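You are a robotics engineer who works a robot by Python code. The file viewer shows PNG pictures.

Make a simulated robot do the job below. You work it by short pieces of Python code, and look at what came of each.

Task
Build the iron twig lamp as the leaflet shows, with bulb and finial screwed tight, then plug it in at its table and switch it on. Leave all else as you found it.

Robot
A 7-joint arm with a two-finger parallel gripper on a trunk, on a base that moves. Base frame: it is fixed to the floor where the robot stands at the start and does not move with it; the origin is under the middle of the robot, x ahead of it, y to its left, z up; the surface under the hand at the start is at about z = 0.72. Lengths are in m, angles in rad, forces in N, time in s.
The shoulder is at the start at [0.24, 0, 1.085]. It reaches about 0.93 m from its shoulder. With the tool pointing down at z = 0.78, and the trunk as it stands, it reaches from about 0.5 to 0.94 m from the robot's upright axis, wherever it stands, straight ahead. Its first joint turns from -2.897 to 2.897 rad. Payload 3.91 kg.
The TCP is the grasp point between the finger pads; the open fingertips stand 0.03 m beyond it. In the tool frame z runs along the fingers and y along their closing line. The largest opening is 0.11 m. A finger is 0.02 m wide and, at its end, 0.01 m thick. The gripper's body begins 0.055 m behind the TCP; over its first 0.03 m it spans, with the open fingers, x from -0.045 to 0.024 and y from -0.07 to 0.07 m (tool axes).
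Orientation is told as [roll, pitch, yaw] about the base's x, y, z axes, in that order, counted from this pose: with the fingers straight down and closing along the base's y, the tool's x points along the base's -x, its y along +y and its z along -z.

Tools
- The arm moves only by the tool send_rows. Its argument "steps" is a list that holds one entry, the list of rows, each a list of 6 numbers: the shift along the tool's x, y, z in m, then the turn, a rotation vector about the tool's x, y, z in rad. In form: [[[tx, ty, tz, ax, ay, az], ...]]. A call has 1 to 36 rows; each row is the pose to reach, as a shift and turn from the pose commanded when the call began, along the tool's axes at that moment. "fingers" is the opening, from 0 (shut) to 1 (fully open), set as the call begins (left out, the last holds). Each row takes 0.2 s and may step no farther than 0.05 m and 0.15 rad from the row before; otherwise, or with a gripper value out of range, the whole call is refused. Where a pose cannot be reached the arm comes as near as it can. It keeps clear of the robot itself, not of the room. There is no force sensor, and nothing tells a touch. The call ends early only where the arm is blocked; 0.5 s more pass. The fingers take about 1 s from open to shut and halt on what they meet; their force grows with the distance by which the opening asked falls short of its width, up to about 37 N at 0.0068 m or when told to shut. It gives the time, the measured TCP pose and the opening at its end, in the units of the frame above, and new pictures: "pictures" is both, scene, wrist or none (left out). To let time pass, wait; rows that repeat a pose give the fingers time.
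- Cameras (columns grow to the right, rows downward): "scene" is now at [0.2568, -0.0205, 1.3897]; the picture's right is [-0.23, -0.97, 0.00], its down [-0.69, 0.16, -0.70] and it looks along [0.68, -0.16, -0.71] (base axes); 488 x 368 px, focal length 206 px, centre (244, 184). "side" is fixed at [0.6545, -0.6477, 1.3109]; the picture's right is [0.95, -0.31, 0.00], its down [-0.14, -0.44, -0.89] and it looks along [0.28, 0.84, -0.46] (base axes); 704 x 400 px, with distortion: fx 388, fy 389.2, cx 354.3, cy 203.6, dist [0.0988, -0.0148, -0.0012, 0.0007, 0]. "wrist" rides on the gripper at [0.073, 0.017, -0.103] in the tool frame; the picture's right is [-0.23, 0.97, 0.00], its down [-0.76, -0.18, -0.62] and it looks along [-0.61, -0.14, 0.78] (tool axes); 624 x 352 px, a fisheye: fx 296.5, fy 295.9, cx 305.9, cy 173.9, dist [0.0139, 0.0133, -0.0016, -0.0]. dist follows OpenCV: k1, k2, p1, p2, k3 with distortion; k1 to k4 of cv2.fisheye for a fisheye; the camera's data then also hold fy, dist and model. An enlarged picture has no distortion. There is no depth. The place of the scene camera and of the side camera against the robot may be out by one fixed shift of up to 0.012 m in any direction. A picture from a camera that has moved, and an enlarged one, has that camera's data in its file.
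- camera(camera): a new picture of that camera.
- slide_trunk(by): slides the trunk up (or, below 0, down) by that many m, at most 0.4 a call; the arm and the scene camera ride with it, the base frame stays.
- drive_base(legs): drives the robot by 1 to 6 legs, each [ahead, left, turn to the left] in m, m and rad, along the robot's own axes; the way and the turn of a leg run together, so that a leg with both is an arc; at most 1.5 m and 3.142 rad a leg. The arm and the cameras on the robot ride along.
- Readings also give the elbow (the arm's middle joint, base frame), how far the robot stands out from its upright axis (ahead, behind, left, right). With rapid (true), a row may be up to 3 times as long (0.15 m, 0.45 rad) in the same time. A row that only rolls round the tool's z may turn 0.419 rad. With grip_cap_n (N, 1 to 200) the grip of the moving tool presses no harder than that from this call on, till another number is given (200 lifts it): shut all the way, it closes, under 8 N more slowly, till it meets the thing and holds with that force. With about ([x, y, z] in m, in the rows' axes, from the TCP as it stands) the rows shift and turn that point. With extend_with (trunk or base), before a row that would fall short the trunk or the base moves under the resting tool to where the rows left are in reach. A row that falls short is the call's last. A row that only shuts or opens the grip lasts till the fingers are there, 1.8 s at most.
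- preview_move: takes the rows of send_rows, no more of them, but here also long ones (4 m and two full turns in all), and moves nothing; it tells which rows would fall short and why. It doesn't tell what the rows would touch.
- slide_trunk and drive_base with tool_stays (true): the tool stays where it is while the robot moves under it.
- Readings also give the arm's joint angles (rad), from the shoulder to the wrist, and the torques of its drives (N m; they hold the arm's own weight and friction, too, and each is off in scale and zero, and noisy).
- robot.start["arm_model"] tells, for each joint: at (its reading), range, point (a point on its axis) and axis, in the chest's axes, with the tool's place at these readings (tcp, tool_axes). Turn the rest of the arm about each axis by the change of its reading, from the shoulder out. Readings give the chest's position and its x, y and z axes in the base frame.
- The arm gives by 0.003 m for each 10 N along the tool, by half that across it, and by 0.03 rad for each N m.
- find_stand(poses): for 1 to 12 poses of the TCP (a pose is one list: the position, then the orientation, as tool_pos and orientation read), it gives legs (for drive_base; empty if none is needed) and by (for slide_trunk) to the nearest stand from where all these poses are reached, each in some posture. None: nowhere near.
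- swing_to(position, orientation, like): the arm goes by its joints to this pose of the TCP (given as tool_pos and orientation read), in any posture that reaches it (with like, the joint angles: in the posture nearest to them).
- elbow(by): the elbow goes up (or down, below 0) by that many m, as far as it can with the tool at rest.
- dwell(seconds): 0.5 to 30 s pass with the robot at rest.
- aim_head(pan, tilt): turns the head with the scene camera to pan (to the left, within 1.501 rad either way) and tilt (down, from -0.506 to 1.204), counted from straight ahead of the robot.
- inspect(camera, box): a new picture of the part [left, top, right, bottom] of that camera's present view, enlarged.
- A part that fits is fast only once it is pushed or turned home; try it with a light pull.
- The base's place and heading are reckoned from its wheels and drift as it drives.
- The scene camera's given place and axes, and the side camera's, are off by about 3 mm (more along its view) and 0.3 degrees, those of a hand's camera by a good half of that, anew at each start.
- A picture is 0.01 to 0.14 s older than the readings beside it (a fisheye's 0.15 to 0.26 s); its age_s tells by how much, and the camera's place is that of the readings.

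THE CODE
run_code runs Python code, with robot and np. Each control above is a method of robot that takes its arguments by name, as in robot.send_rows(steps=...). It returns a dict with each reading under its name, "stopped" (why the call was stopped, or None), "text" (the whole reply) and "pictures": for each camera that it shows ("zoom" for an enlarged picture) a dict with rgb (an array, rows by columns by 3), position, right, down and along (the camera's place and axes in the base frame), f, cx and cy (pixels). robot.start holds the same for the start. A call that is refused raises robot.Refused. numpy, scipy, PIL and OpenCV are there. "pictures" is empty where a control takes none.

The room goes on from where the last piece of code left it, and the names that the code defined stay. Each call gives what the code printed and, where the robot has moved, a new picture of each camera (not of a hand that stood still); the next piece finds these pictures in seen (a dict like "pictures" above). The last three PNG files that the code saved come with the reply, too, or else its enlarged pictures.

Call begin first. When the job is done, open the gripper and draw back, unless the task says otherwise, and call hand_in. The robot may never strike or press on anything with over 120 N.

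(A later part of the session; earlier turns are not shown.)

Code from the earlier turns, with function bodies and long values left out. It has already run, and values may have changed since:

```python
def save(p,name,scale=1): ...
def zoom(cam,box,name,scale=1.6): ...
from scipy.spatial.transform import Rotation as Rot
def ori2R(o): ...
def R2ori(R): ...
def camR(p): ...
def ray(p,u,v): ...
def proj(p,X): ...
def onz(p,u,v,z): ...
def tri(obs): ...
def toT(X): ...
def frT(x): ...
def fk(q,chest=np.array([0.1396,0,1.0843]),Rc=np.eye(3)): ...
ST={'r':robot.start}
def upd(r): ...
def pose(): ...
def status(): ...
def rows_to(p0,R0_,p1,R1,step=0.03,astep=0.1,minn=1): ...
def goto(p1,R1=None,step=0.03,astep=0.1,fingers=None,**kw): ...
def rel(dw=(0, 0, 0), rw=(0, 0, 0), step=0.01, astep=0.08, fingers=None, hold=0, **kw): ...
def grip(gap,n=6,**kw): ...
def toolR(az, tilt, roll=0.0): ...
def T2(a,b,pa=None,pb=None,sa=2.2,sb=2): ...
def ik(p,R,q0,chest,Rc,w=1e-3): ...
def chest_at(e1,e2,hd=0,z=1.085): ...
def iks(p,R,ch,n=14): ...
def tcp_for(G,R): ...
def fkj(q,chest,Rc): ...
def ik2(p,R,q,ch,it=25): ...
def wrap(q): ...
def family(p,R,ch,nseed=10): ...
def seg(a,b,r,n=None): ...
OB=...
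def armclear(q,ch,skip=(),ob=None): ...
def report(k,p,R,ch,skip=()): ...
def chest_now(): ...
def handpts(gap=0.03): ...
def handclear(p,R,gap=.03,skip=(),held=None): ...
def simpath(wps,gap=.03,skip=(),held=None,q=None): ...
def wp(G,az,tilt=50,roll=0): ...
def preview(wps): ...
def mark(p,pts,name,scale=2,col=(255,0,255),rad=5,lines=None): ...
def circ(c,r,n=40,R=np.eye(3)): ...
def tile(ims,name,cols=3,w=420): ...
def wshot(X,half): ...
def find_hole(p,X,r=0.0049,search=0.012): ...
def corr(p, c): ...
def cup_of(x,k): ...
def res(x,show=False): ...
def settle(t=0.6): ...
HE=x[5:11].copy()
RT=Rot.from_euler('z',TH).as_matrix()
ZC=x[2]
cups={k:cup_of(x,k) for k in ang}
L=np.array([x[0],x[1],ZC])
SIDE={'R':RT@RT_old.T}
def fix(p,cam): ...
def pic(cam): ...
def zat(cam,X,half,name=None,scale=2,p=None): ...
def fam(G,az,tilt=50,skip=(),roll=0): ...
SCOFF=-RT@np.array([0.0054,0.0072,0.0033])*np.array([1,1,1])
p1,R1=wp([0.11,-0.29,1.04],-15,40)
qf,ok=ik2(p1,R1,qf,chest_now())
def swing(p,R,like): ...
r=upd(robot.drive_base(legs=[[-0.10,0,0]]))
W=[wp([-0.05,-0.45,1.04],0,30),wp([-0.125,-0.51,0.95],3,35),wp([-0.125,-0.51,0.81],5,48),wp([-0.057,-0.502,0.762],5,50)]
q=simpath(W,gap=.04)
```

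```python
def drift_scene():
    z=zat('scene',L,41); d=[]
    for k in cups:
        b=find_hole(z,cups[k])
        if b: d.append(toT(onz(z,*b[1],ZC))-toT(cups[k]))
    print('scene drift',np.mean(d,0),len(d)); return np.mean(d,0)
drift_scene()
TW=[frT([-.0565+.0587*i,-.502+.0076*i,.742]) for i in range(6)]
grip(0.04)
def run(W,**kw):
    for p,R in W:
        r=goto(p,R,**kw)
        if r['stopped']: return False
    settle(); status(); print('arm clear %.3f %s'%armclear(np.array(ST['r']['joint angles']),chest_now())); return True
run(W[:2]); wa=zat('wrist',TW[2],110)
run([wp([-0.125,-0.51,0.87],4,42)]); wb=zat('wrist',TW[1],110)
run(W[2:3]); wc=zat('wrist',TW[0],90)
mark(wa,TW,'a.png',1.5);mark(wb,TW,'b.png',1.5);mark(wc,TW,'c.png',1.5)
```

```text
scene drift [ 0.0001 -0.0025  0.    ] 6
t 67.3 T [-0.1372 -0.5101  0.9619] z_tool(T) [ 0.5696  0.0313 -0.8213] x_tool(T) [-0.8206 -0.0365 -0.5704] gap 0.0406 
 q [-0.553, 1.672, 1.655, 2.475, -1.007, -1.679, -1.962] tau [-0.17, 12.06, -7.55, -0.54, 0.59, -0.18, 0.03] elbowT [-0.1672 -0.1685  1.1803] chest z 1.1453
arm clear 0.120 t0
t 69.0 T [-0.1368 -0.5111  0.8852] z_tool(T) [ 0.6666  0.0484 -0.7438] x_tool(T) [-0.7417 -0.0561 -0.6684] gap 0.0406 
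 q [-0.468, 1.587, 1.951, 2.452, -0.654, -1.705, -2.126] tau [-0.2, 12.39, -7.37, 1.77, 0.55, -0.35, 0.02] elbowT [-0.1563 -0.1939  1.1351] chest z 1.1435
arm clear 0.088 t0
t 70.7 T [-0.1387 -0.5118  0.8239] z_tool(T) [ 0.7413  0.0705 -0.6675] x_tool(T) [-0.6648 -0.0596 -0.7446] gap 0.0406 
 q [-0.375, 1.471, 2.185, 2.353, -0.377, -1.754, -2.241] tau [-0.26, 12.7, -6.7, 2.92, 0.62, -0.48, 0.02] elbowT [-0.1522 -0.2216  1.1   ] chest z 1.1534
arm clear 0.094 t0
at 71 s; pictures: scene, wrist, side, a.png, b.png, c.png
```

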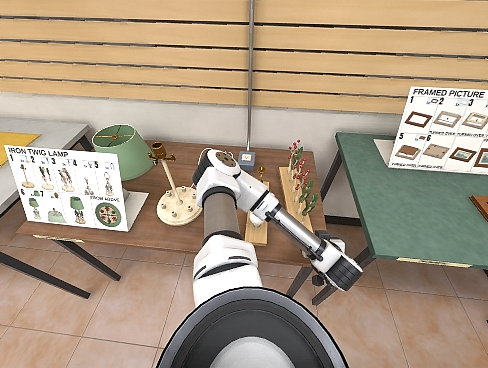

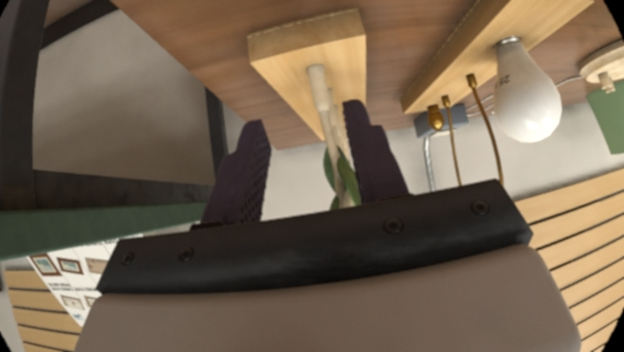

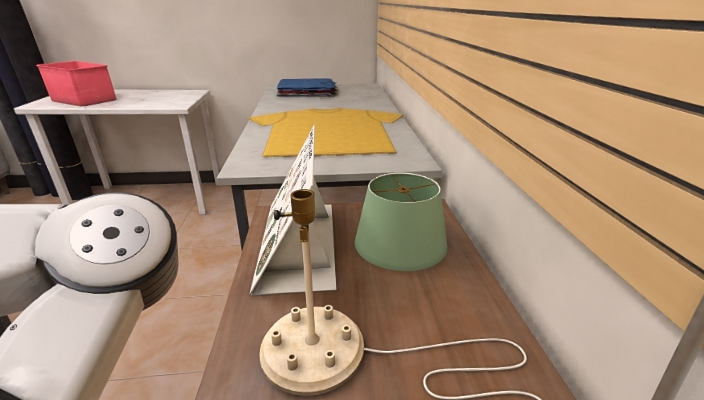

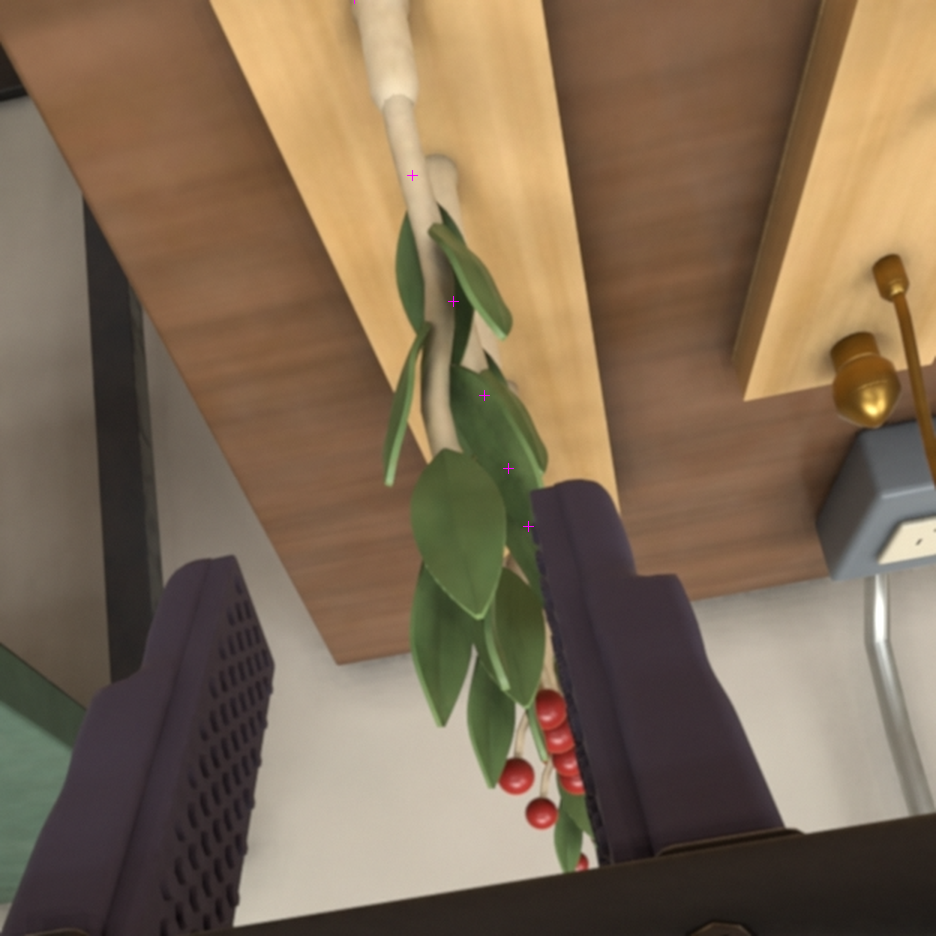

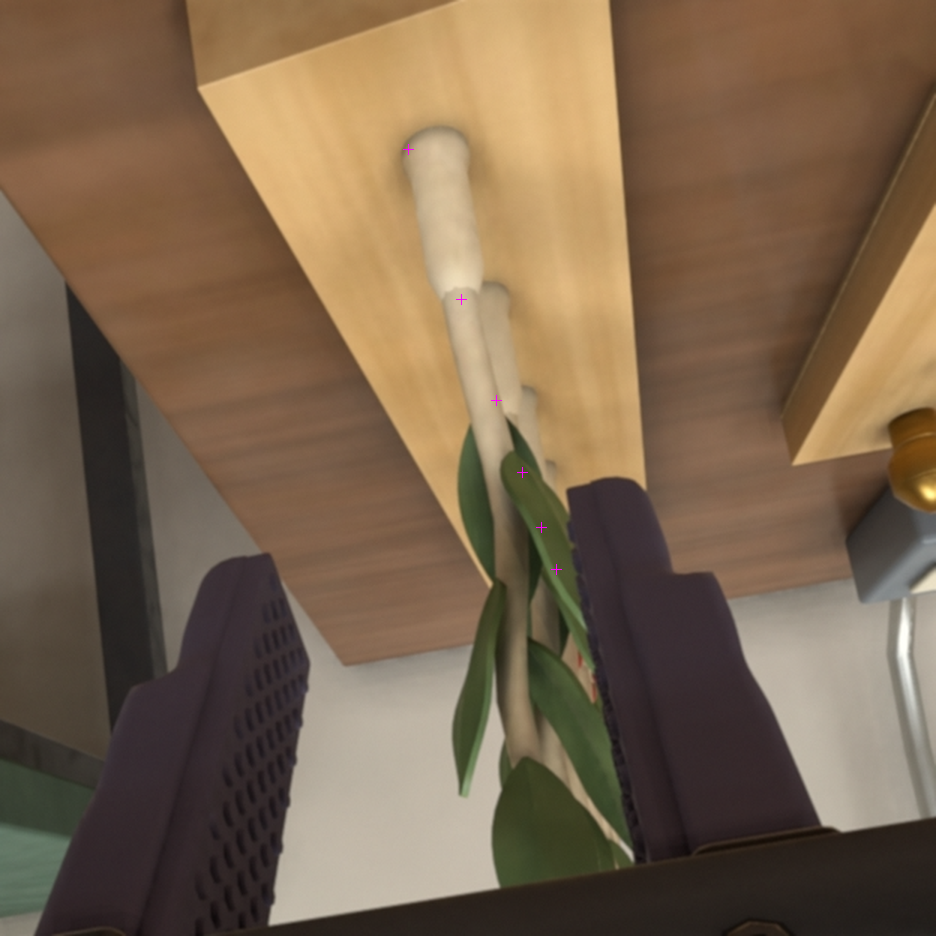

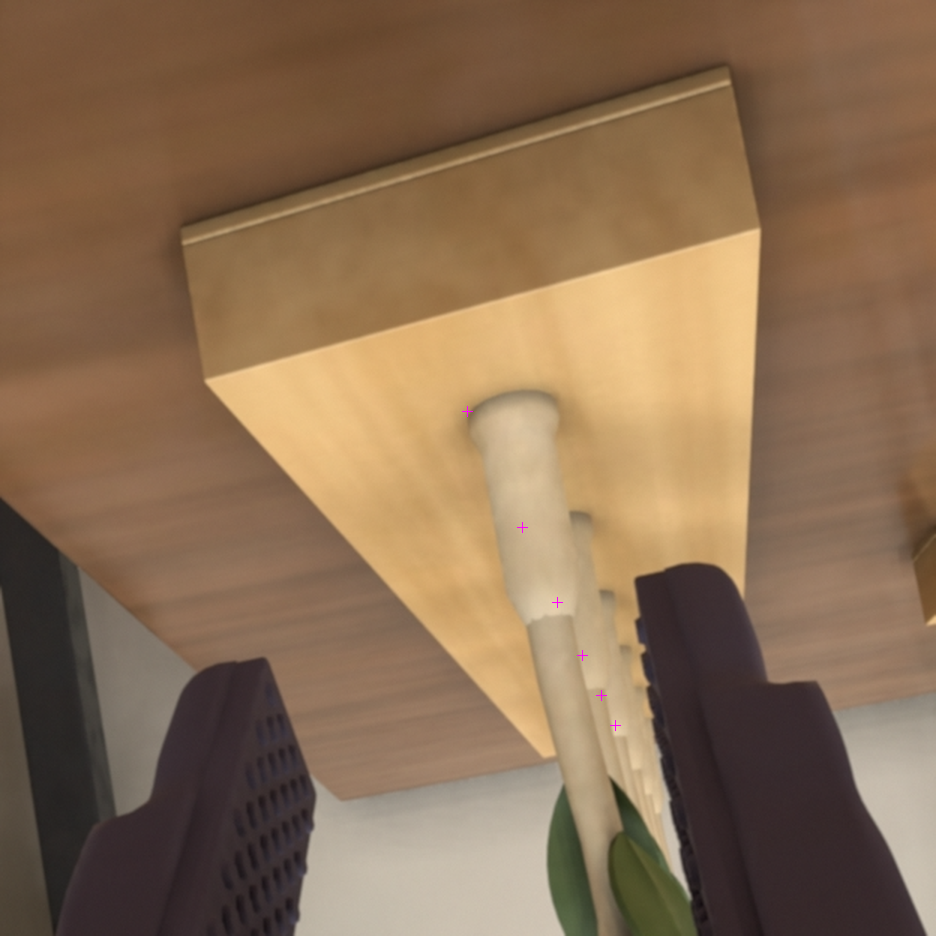

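```python
def TR(*o,s=1.5):
    X,e=tri([(p,u/s,v/s) for p,u,v in o]); print(toT(X),e); return X
TR((wb,198,88),(wc,204,380))
TR((wa,399,96),(wb,461,290),(wc,550,616))
TR((wa,339,664),(wb,345,665),(wc,342,800))
TR((wa,748,400),(wb,794,464))
def cyl_lines(base,r,h0,h1,axis=np.array([0,0,1.]),p=None):
    R=Rot.align_vectors([axis],[[0,0,1]])[0].as_matrix()
    Ls=[circ(base+axis*h0,r,R=R),circ(base+axis*h1,r,R=R)]
    if p is not None:
        n=np.cross(axis,base-p['position']);n/=np.linalg.norm(n)
        for s in (1,-1): Ls.append(np.linspace(base+axis*h0+s*r*n,base+axis*h1+s*r*n,5))
    return Ls
def finger_lines(gap=None,p=None):
    gap=ST['r']['finger_gap'] if gap is None else gap
    tp,R=(p['tp'],p['tR']) if p is not None and 'tp' in p else pose(); Ls=[]
    for s in (1,-1):
        c=np.array([[.01,s*gap/2,-.03],[.01,s*gap/2,.03],[-.01,s*gap/2,.03],[-.01,s*gap/2,-.03]])
        Ls.append(np.concatenate([np.linspace(c[i],c[i+1],5) for i in range(3)])@R.T+tp)
    return Ls
for z in (.738,.740,.742): print(z,toT(onz(wb,436/1.5,150/1.5,z)),toT(onz(wc,513/1.5,413/1.5,z)))
b0=onz(wc,513/1.5,413/1.5,.740)
mark(wc,[],'a.png',1.5,lines=cyl_lines(b0,.0062,0,.034,p=wc)+finger_lines(p=wc))
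mark(wb,[],'b.png',1.5,lines=cyl_lines(b0,.0062,0,.034,p=wb)+finger_lines(p=wb))
```

```text
[-0.0846 -0.5396  0.7425] [0.0007, 0.0007]
[-0.0581 -0.4953  0.7786] [0.0003, 0.0007, 0.0004]
[ 0.4279 -0.599   0.7175] [0.0008, 0.0013, 0.0006]
[ 0.1639 -0.3652  0.7402] [0.0008, 0.0008]
0.738 [-0.0499 -0.4958  0.738 ] [-0.0434 -0.4942  0.738 ]
0.74 [-0.0523 -0.4959  0.74  ] [-0.0479 -0.4944  0.74  ]
0.742 [-0.0548 -0.496   0.742 ] [-0.0524 -0.4946  0.742 ]
at 71 s; pictures: a.png, b.png
```

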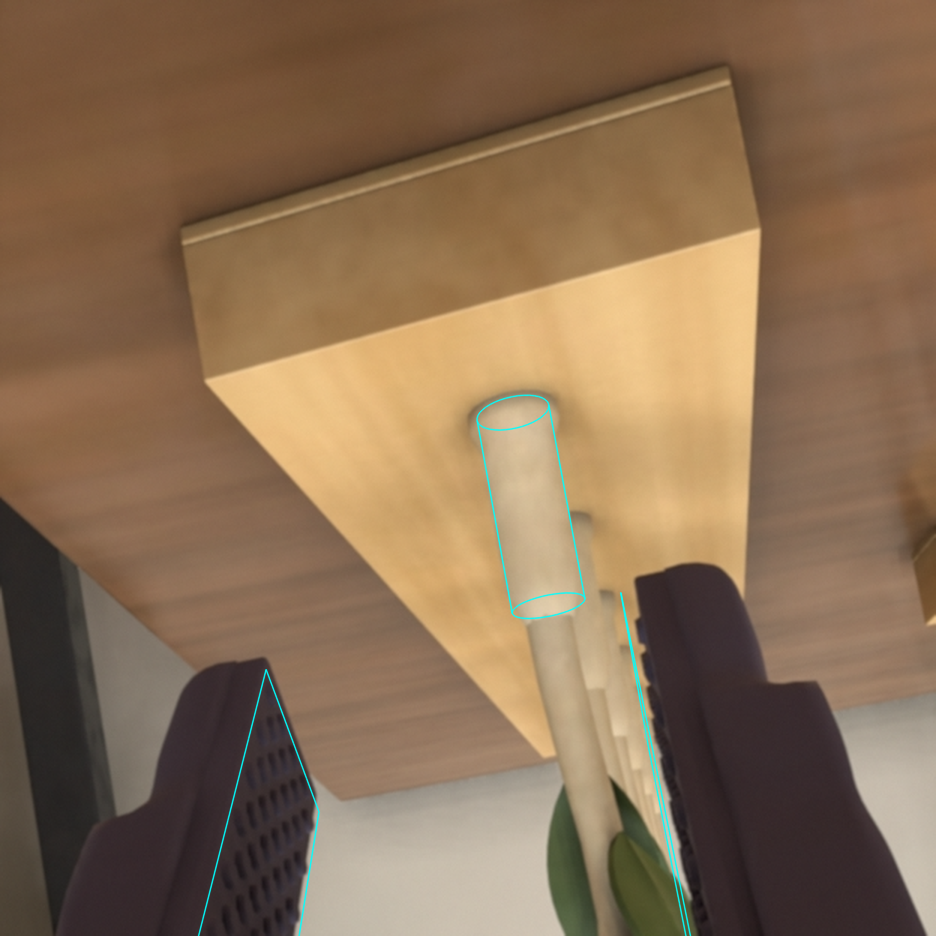

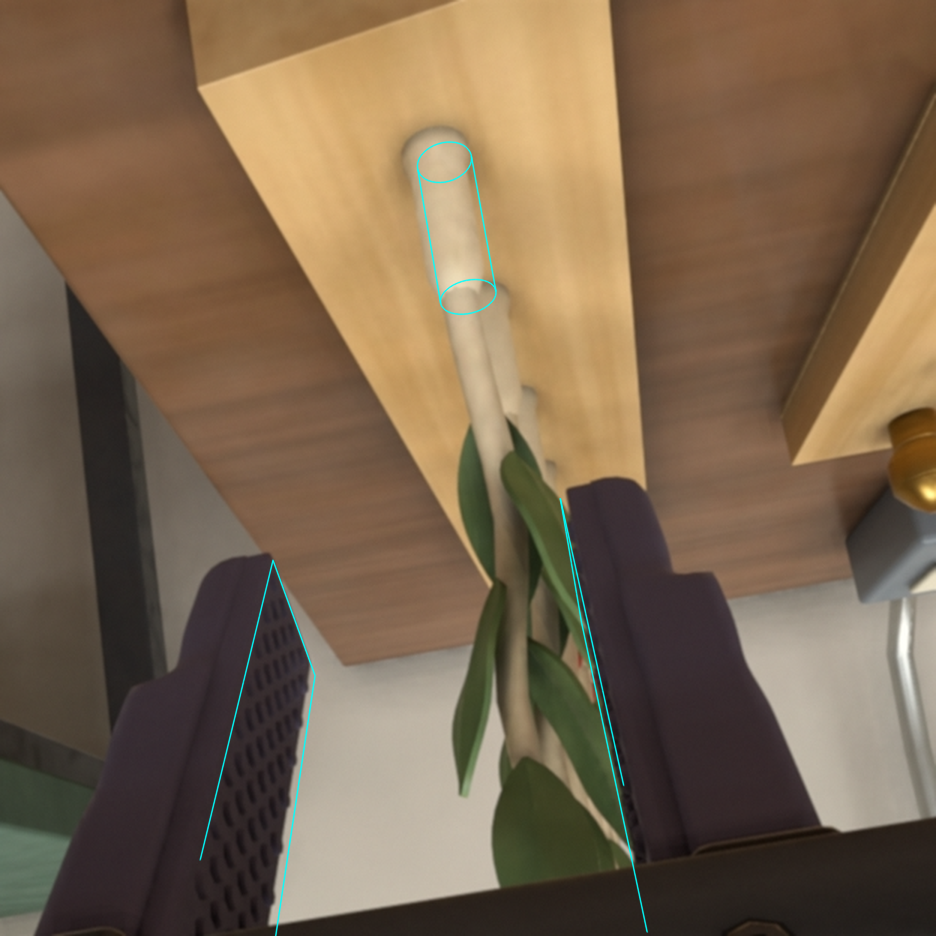

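```python
al=np.array([-0.6077,-0.1418,0.7814]); al/=np.linalg.norm(al); ri=np.array([-0.2275,0.9737,-0.0007]); ri-=al*(ri@al); ri/=np.linalg.norm(ri)
RCT=Rot.from_rotvec(HE[3:]).as_matrix()@np.stack([ri,np.cross(al,ri),al],1); PCT=np.array([0.0725,0.0183,-0.1037])+HE[:3]
RAW={}
def fix(p,cam,raw=False):
    q=dict(p)
    if cam=='wrist':
        tp,tR=pose(); q['tp'],q['tR']=tp,tR
        if raw: RAW['w']=camR(p)
        Rn=tR@RCT@RAW['w'].T@camR(p)
        q['position']=tp+tR@PCT; q['right'],q['down'],q['along']=Rn.T
    if cam=='side':
        q['position']=SIDE['R']@p['position']+SIDE['t']
        for a in ('right','down','along'): q[a]=SIDE['R']@p[a]
    if cam=='scene': q['position']=p['position']+SCOFF
    return q
def pic(cam): return fix(robot.camera(camera=cam)['pictures'][cam],cam,True)
b0=frT([-.0555,-.4953,.742])
OB['t0'][:,1]+=.006
run([wp([-.0555-.04,-.4953-.0035,.775],5,50)])
w1=zat('wrist',b0+[0,0,.02],80); mark(w1,[],'a.png',1.5,lines=cyl_lines(b0,.006,0,.032,p=w1)+[circ(b0,.0075)]+finger_lines(p=w1))
```

```text
t 72.2 T [-0.1098 -0.4978  0.7849] z_tool(T) [ 0.7621  0.0585 -0.6448] x_tool(T) [-0.6425 -0.0544 -0.7643] gap 0.0406 
 q [-0.398, 1.461, 2.281, 2.253, -0.265, -1.637, -2.253] tau [-0.38, 13.03, -6.64, 2.8, 0.61, -0.5, 0.02] elbowT [-0.1546 -0.2146  1.0914] chest z 1.1525
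arm clear 0.068 t0
at 72 s; pictures: scene, wrist, side, a.png
```

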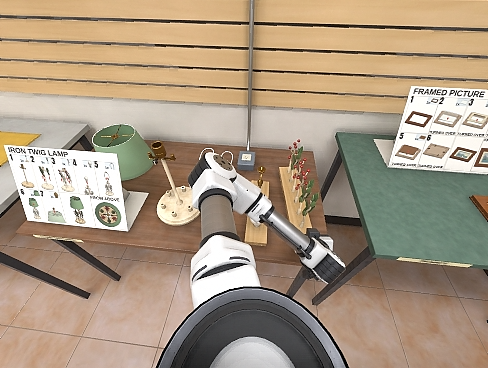

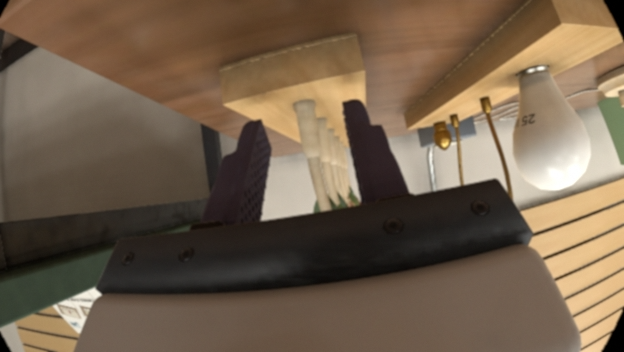

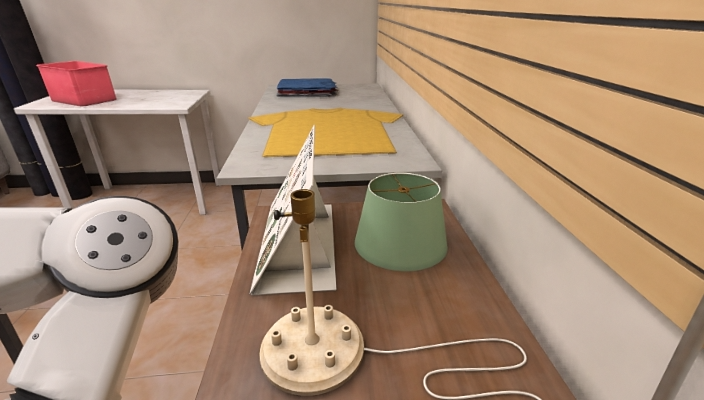

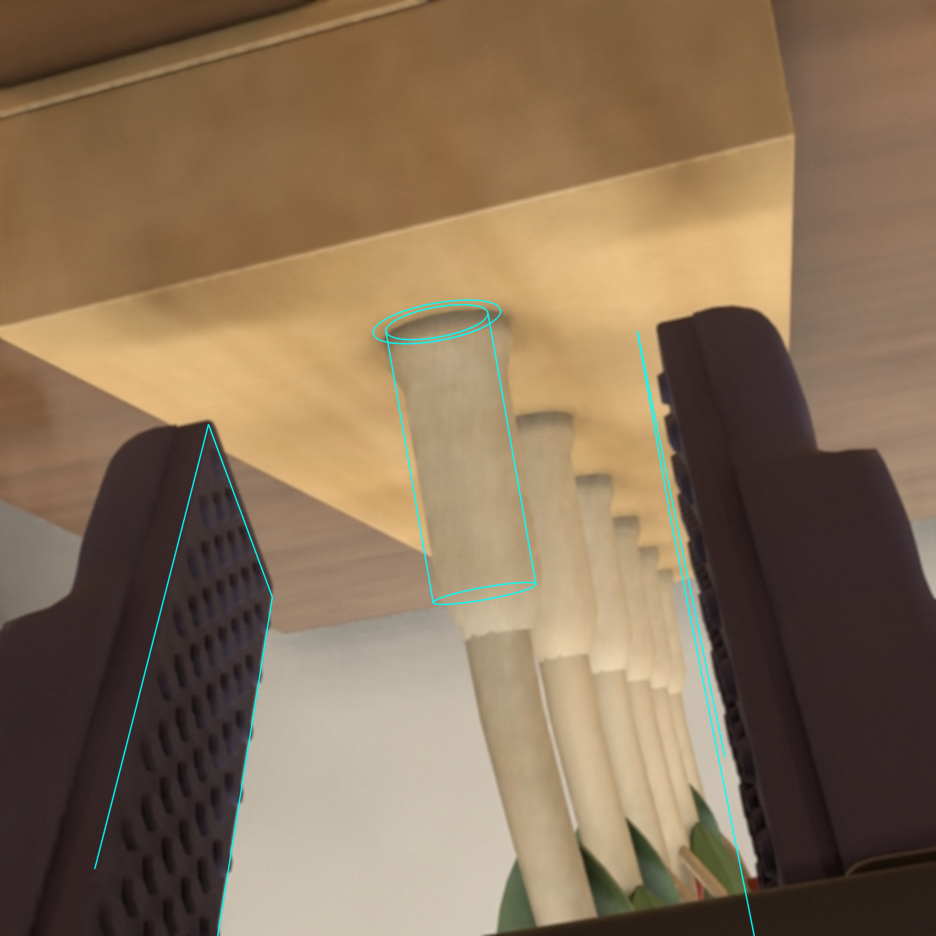

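```python
PCT[1]-=0.0009
run([wp([-.0555,-.4953,.764],5,50)],step=0.01)
w1=zat('wrist',b0+[0,0,.02],80); mark(w1,[],'a.png',1.3,lines=cyl_lines(b0,.006,0,.032,p=w1)+[circ(b0,.0075)]+finger_lines(p=w1))
p,R=pose(); print('twig base in tool',R.T@(b0-p))
```

```text
t 74.1 T [-0.067  -0.4967  0.7771] z_tool(T) [ 0.7621  0.0664 -0.6441] x_tool(T) [-0.6413 -0.0601 -0.765 ] gap 0.0406 
 q [-0.412, 1.482, 2.26, 2.154, -0.288, -1.527, -2.21] tau [-0.15, 13.27, -7.11, 2.43, 0.64, -0.51, 0.04] elbowT [-0.1552 -0.2088  1.0987] chest z 1.1511
arm clear 0.025 t0
twig base in tool [0.0194 0.0005 0.0315]
at 74 s; pictures: scene, wrist, side, a.png
```

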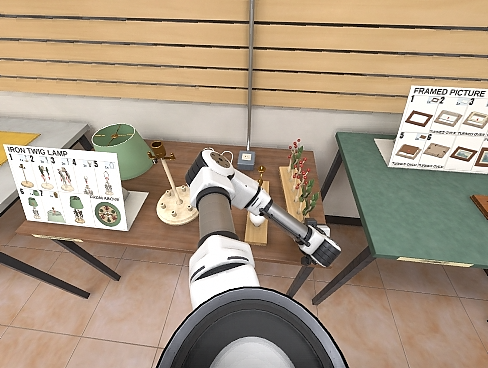

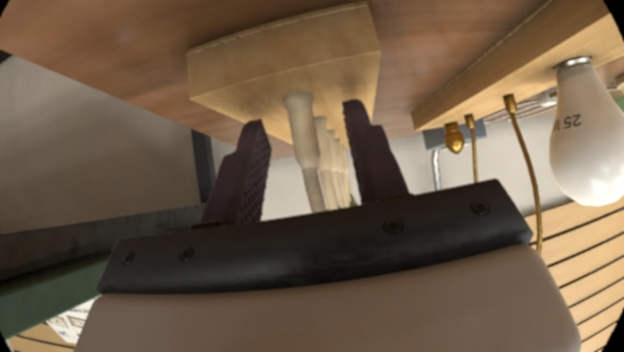

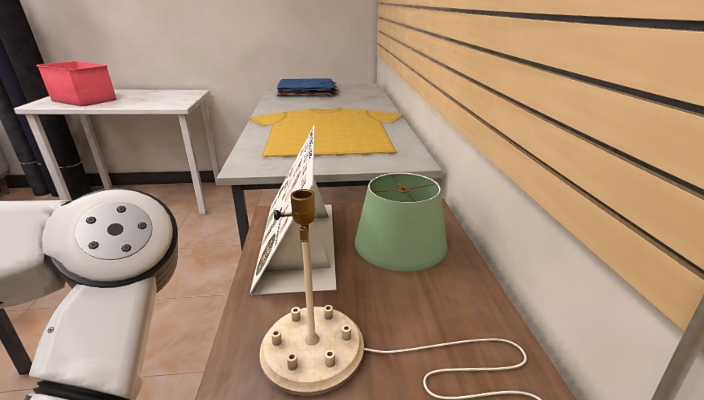

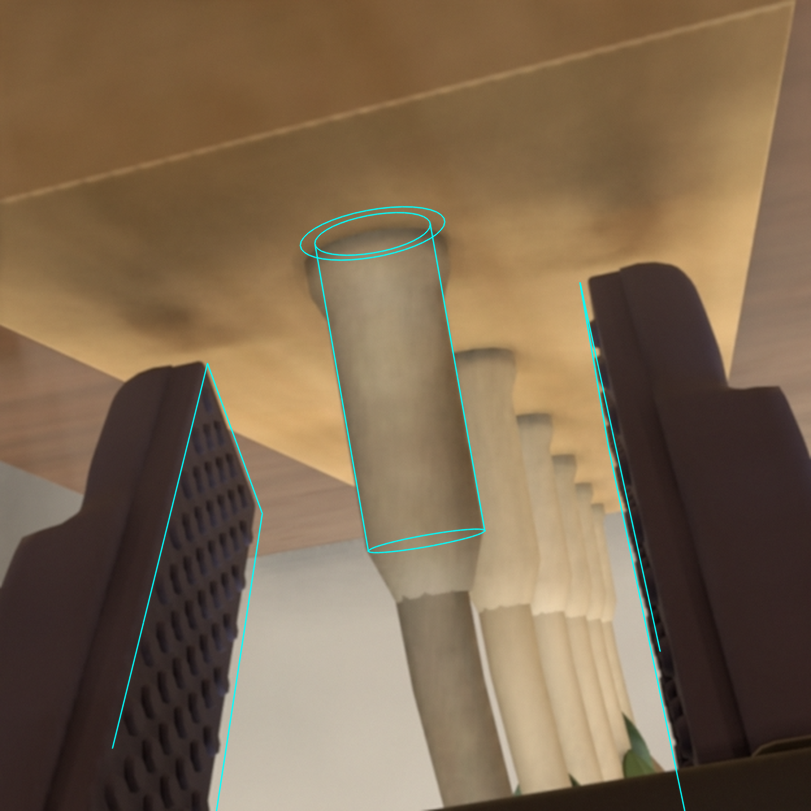

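```python
grip(0.018,4); grip(0,6); settle(); status()
w2=zat('wrist',b0+[0,0,.01],80)
rel([0,0,0.008],step=0.002); settle(); status()
w3=zat('wrist',b0+[0,0,.01],80)
tile([w2['rgb'],w3['rgb']],'a.png',2,620)
```

```text
t 77.9 T [-0.0671 -0.4969  0.7771] z_tool(T) [ 0.764   0.0667 -0.6418] x_tool(T) [-0.6393 -0.0567 -0.7669] gap 0.0107 
 q [-0.408, 1.48, 2.26, 2.152, -0.286, -1.534, -2.208] tau [-0.47, 13.89, -6.95, 2.03, 0.65, -0.5, 0.0] elbowT [-0.158  -0.2086  1.0963] chest z 1.1511
t 79.6 T [-0.068  -0.4974  0.785 ] z_tool(T) [ 0.764   0.0667 -0.6418] x_tool(T) [-0.6393 -0.0567 -0.7669] gap 0.0107 
 q [-0.415, 1.489, 2.246, 2.168, -0.298, -1.541, -2.199] tau [-0.39, 13.55, -7.42, 2.4, 0.67, -0.51, 0.0] elbowT [-0.1516 -0.2117  1.0978] chest z 1.1511
at 80 s; pictures: scene, wrist, side, a.png
```

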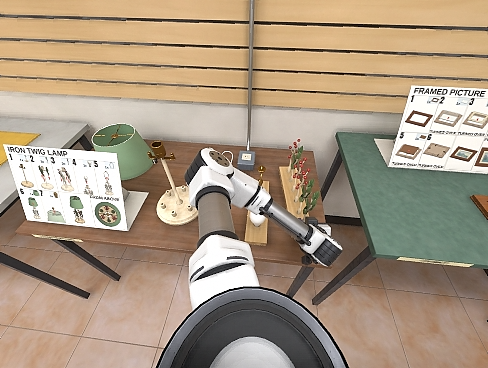

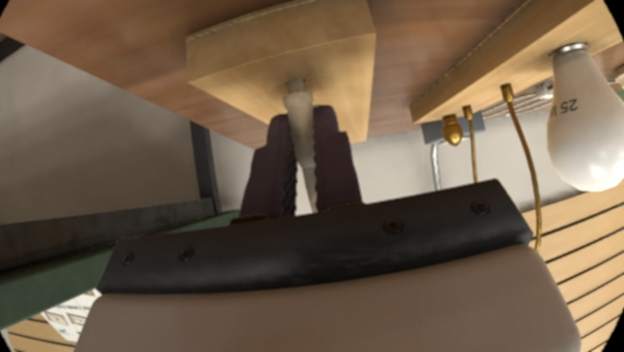

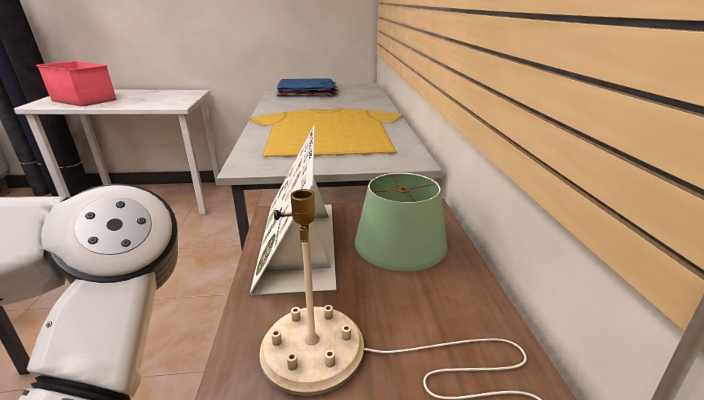

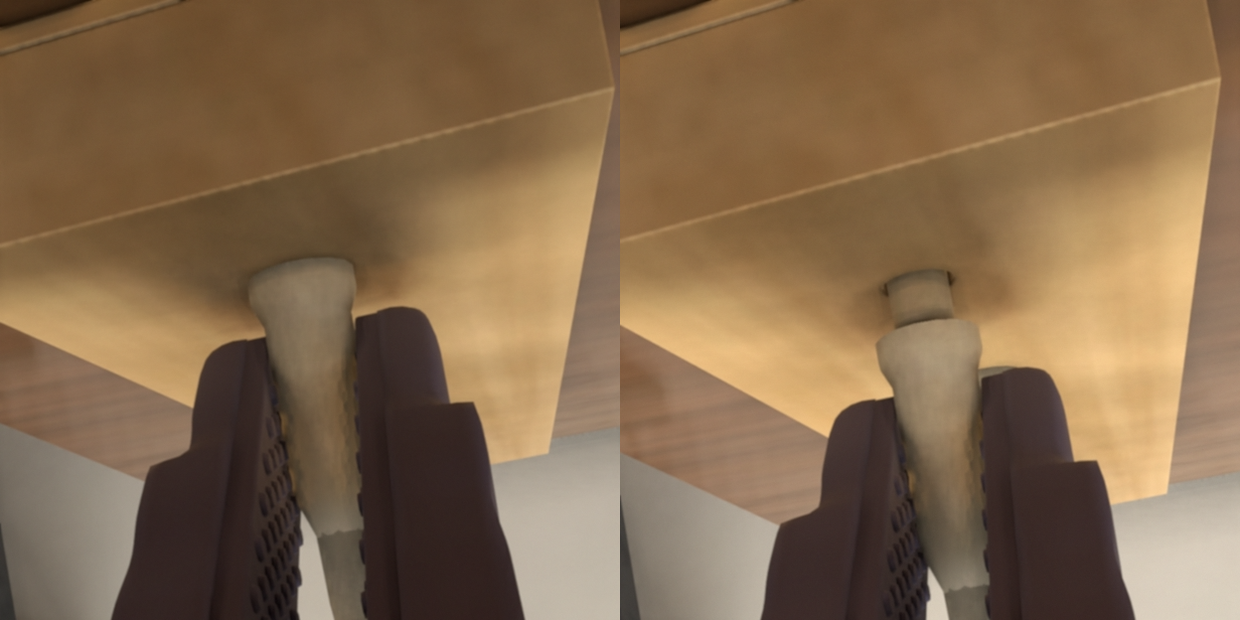

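```python
p,R=w2['tp'],w2['tR']; AXT=R.T@[0,0,1.]; print('axis in tool',AXT)
rel([0,0,0.027],step=0.004); settle(); status()
def heldshot(Xt,half=60):
    p,R=pose(); return zat('wrist',p+R@Xt,half)
BT=np.array([0.0178,0,0.0303])
def peg_lines(w,BT,AXT,Lp=0.02):
    b=w['tp']+w['tR']@BT; a=w['tR']@AXT
    return cyl_lines(b,.0045,-Lp,0,a,w)+cyl_lines(b,.0075,0,.003,a,w)
w4=heldshot(BT,70); mark(w4,[],'a.png',1.5,lines=peg_lines(w4,BT,AXT)); save(w4,'b.png',1.5)
```

```text
axis in tool [-0.7669 -0.0006 -0.6418]
t 82.0 T [-0.0665 -0.4978  0.8096] z_tool(T) [ 0.764   0.0667 -0.6418] x_tool(T) [-0.6393 -0.0567 -0.7669] gap 0.0108 
 q [-0.433, 1.536, 2.197, 2.217, -0.349, -1.557, -2.18] tau [0.09, 13.59, -7.06, 2.02, 0.76, -0.48, 0.04] elbowT [-0.1572 -0.2026  1.1174] chest z 1.1504
at 82 s; pictures: scene, wrist, side, a.png, b.png
```

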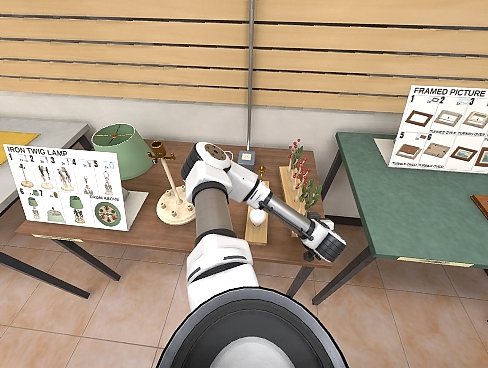

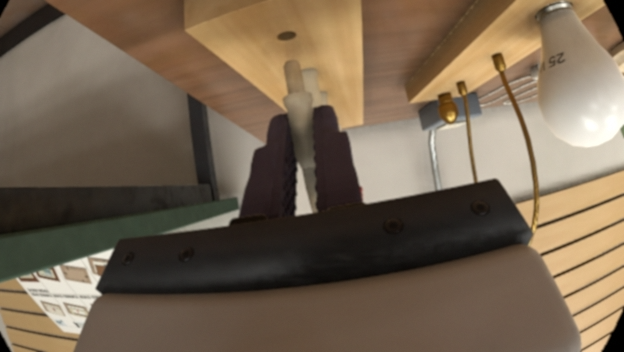

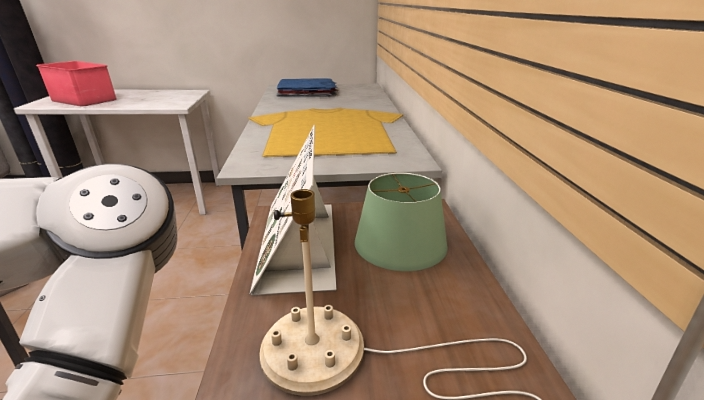

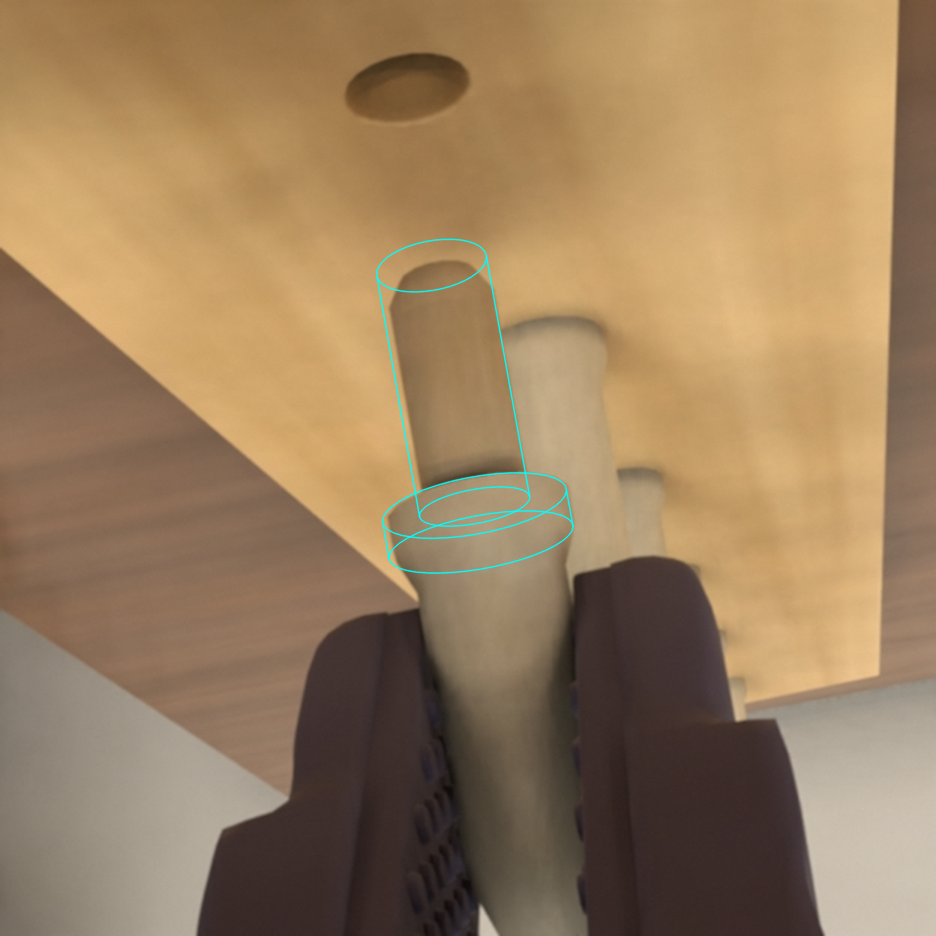

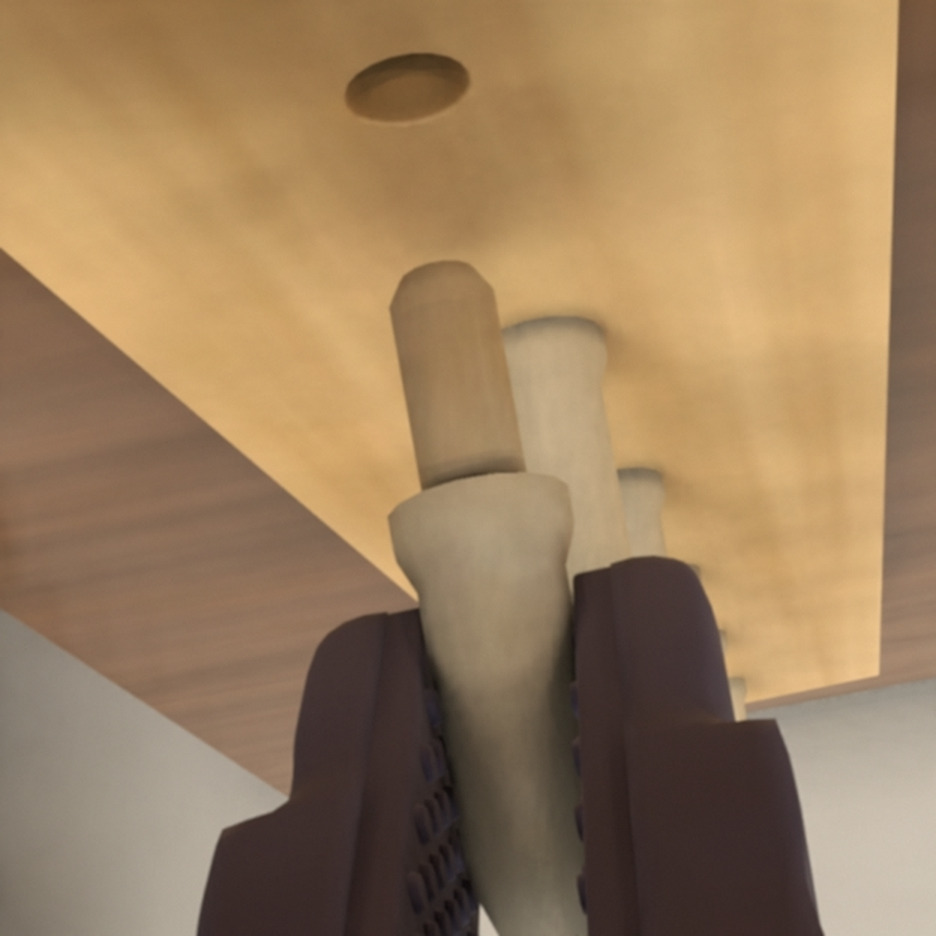

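```python
h0=onz(w4,407/1.5,89/1.5,.7435); print('hole0',toT(h0))
def heldtwig(BT,AXT): return np.r_[seg(BT-AXT*.018,BT+AXT*.06,.006),seg(BT+AXT*.09,BT+AXT*.165,.025),seg(BT+AXT*.18,BT+AXT*.192,.013)]
OB.pop('t0')
HT=heldtwig(BT,AXT)
W=[wp([-0.085,-0.5,0.83],5),wp([-0.07,-0.48,1.0],0,45),wp([-0.0,-0.25,1.0],-5,45),wp([-0.09,-0.12,0.97],-15),wp([-0.13,0.0,0.88],-20),wp([-0.10,0.075,0.83],-15),wp([0.02,0.08,0.82],-15),wp([0.032,0.0555,0.815],-15),wp([0.032,0.0555,0.787],-15)]
q=simpath(W,gap=.012,held=HT); preview(W);
```

```text
hole0 [-0.0577 -0.4961  0.7435]
wp [-0.099 -0.501  0.842] True arm 0.095 t1 hand 0.018 t1 lim 0.24 j4 [-0.43  1.56  2.15  2.33 -0.4  -1.66 -2.19] elb [-0.15 -0.2   1.13]
wp [-0.083 -0.48   1.013] True arm 0.112 t1 hand 0.035 t1 lim 0.10 j4 [-0.7   1.85  1.64  2.47 -0.92 -1.5  -1.87] elb [-0.21 -0.13  1.25]
wp [-0.013 -0.249  1.013] True arm 0.155 harp hand 0.042 harp lim 0.07 j4 [-1.42  1.87  1.68  2.33 -0.97 -0.83 -1.17] elb [-0.41  0.01  1.25]
wp [-0.103 -0.116  0.982] True arm 0.116 sock hand 0.077 sock lim 0.08 j2 [-1.84  2.08  1.95  2.33 -1.19 -0.1  -0.58] elb [-0.55 -0.01  1.31]
wp [-0.143  0.005  0.892] True arm 0.104 sock hand 0.045 sock lim -0.04 j2 [-1.6   2.14  2.53  1.98 -0.95  0.46 -0.64] elb [-0.48 -0.01  1.32]
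wp [-0.113  0.079  0.842] True arm 0.105 leaflet hand 0.045 sock lim -0.06 j3 [-1.49  1.98  2.63  1.68 -0.93  0.51 -0.74] elb [-0.45  0.01  1.26]
wp [0.007 0.084 0.832] True arm 0.017 leaflet hand -0.008 leaflet lim -0.11 j3 [-1.22  1.87  2.67  1.38 -0.92  0.52 -0.95] elb [-0.36 -0.    1.23]
wp [0.019 0.059 0.827] True arm 0.026 leaflet hand 0.004 leaflet lim -0.09 j3 [-1.21  1.87  2.63  1.42 -0.95  0.45 -0.91] elb [-0.35 -0.    1.23]
wp [0.019 0.059 0.799] True arm 0.034 leaflet hand 0.016 sock lim -0.06 j3 [-1.21  1.8   2.63  1.38 -0.95  0.45 -0.88] elb [-0.35  0.    1.2 ]
every row is in reach
at 82 s; pictures: scene, wrist, side
```

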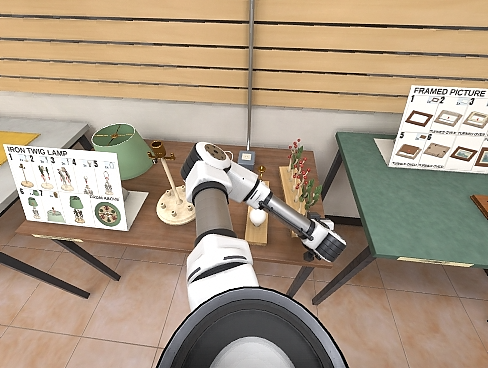

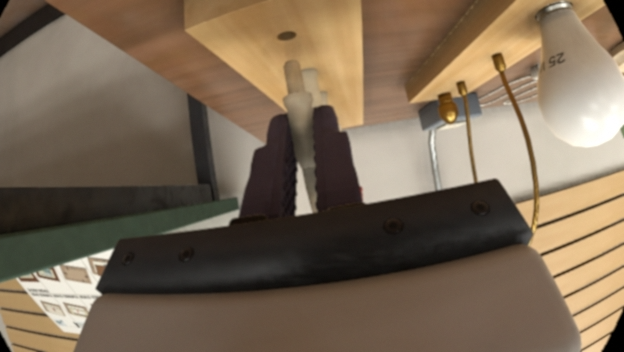

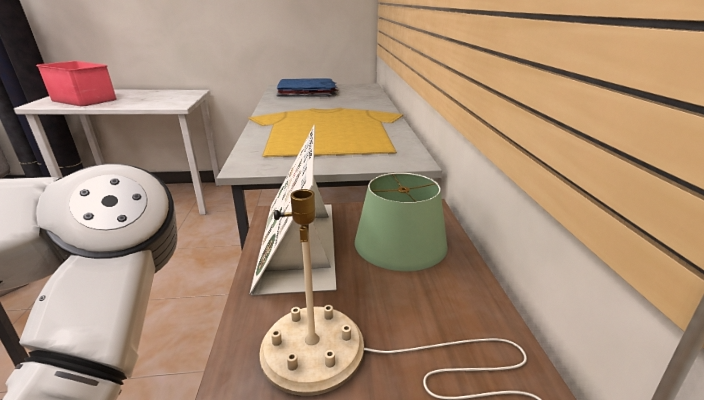

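```python
def wpl(G,az,tilt=50,lean=(0,0,0)):
    R=Rot.from_rotvec(RT@np.radians(lean)).as_matrix()@toolR(az,tilt); return tcp_for(G,R),R
W=[wp([-0.085,-0.5,0.83],5),wp([-0.07,-0.48,1.0],0,45),wp([-0.0,-0.25,1.0],-5,45),wp([-0.07,-0.13,0.93],-10),wp([-0.12,-0.04,0.85],-15),wp([-0.11,0.05,0.825],-12)]
for w in W:
    if not run([w]): break
w5=heldshot(BT,110); mark(w5,list(cups.values()),'a.png',1.5,lines=peg_lines(w5,BT,AXT))
s5=zat('side',frT([-.06,.05,.9]),190,'b.png',1.6)
```

```text
t 83.6 T [-0.1004 -0.5011  0.8429] z_tool(T) [ 0.7652  0.0671 -0.6402] x_tool(T) [-0.6378 -0.0559 -0.7682] gap 0.0108 
 q [-0.433, 1.587, 2.131, 2.356, -0.426, -1.669, -2.199] tau [-0.14, 13.01, -7.32, 1.94, 0.7, -0.47, 0.03] elbowT [-0.1515 -0.2013  1.1267] chest z 1.1384
arm clear 0.117 t1
t 85.9 T [-0.082  -0.4783  1.0126] z_tool(T) [ 0.7068  0.0048 -0.7074] x_tool(T) [-0.7074 -0.0038 -0.7068] gap 0.0108 
 q [-0.71, 1.861, 1.609, 2.468, -0.949, -1.504, -1.857] tau [-0.23, 11.12, -7.74, -1.92, 0.81, -0.25, -0.02] elbowT [-0.208  -0.1308  1.2411] chest z 1.139
arm clear 0.158 t1
t 88.5 T [-0.0101 -0.251   1.0141] z_tool(T) [ 0.7064 -0.0597 -0.7053] x_tool(T) [-0.7025  0.0624 -0.7089] gap 0.0108 
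 q [-1.421, 1.847, 1.637, 2.334, -1.002, -0.867, -1.141] tau [-0.29, 12.39, -8.68, -1.66, 0.62, 0.39, -0.03] elbowT [-0.408   0.0078  1.2357] chest z 1.1404
arm clear 0.161 harp
goto off by 0.004229814027955679 0.007020377902418234 time: 90.2
tool_pos: [0.63, -0.2101, 0.9402]
orientation: [-0.006, -0.871, -0.409]
finger_gap: 0.0108
joint angles: [-1.833, 1.803, 1.89, 2.339, -0.92, -0.396, -0.757]
joint torques: [-0.23, 12.65, -8.44, -0.07, 0.33, 0.71, 0.01]
elbow: [0.2104, 0.0402, 1.2113]
joints allow a turn about the tool's z of: [0.698, -3.316]
trunk travel left (down, up): [-0.655, 0.027]
robot x, y, heading: [-0.0421, -0
t 90.8 T [-0.0876 -0.1285  0.9403] z_tool(T) [ 0.7509 -0.1355 -0.6464] x_tool(T) [-0.6365  0.1123 -0.763 ] gap 0.0108 
 q [-1.833, 1.803, 1.888, 2.339, -0.918, -0.398, -0.759] tau [-0.3, 11.97, -8.49, -0.16, 0.24, 0.7, 0.02] elbowT [-0.5537  0.0182  1.2113] chest z 1.1378
arm clear 0.113 sock
t 93.0 T [-0.1299 -0.0355  0.8612] z_tool(T) [ 0.7382 -0.2031 -0.6433] x_tool(T) [-0.6209  0.1682 -0.7656] gap 0.0108 
 q [-1.759, 1.963, 2.306, 2.093, -0.962, 0.143, -0.569] tau [-0.2, 14.84, -7.5, -0.86, -0.1, 0.86, 0.02] elbowT [-0.5328  0.0112  1.2538] chest z 1.1378
arm clear 0.132 sock
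t 94.8 T [-0.1248  0.0518  0.8378] z_tool(T) [ 0.7492 -0.1546 -0.6441] x_tool(T) [-0.6308  0.1302 -0.765 ] gap 0.0108 
 q [-1.688, 1.925, 2.409, 1.833, -0.728, 0.291, -0.845] tau [-0.02, 17.21, -7.01, -2.17, -0.25, 0.68, -0.02] elbowT [-0.5095  0.0151  1.2399] chest z 1.1379
arm clear 0.131 leaflet
at 95 s; pictures: scene, wrist, side, a.png, b.png
```

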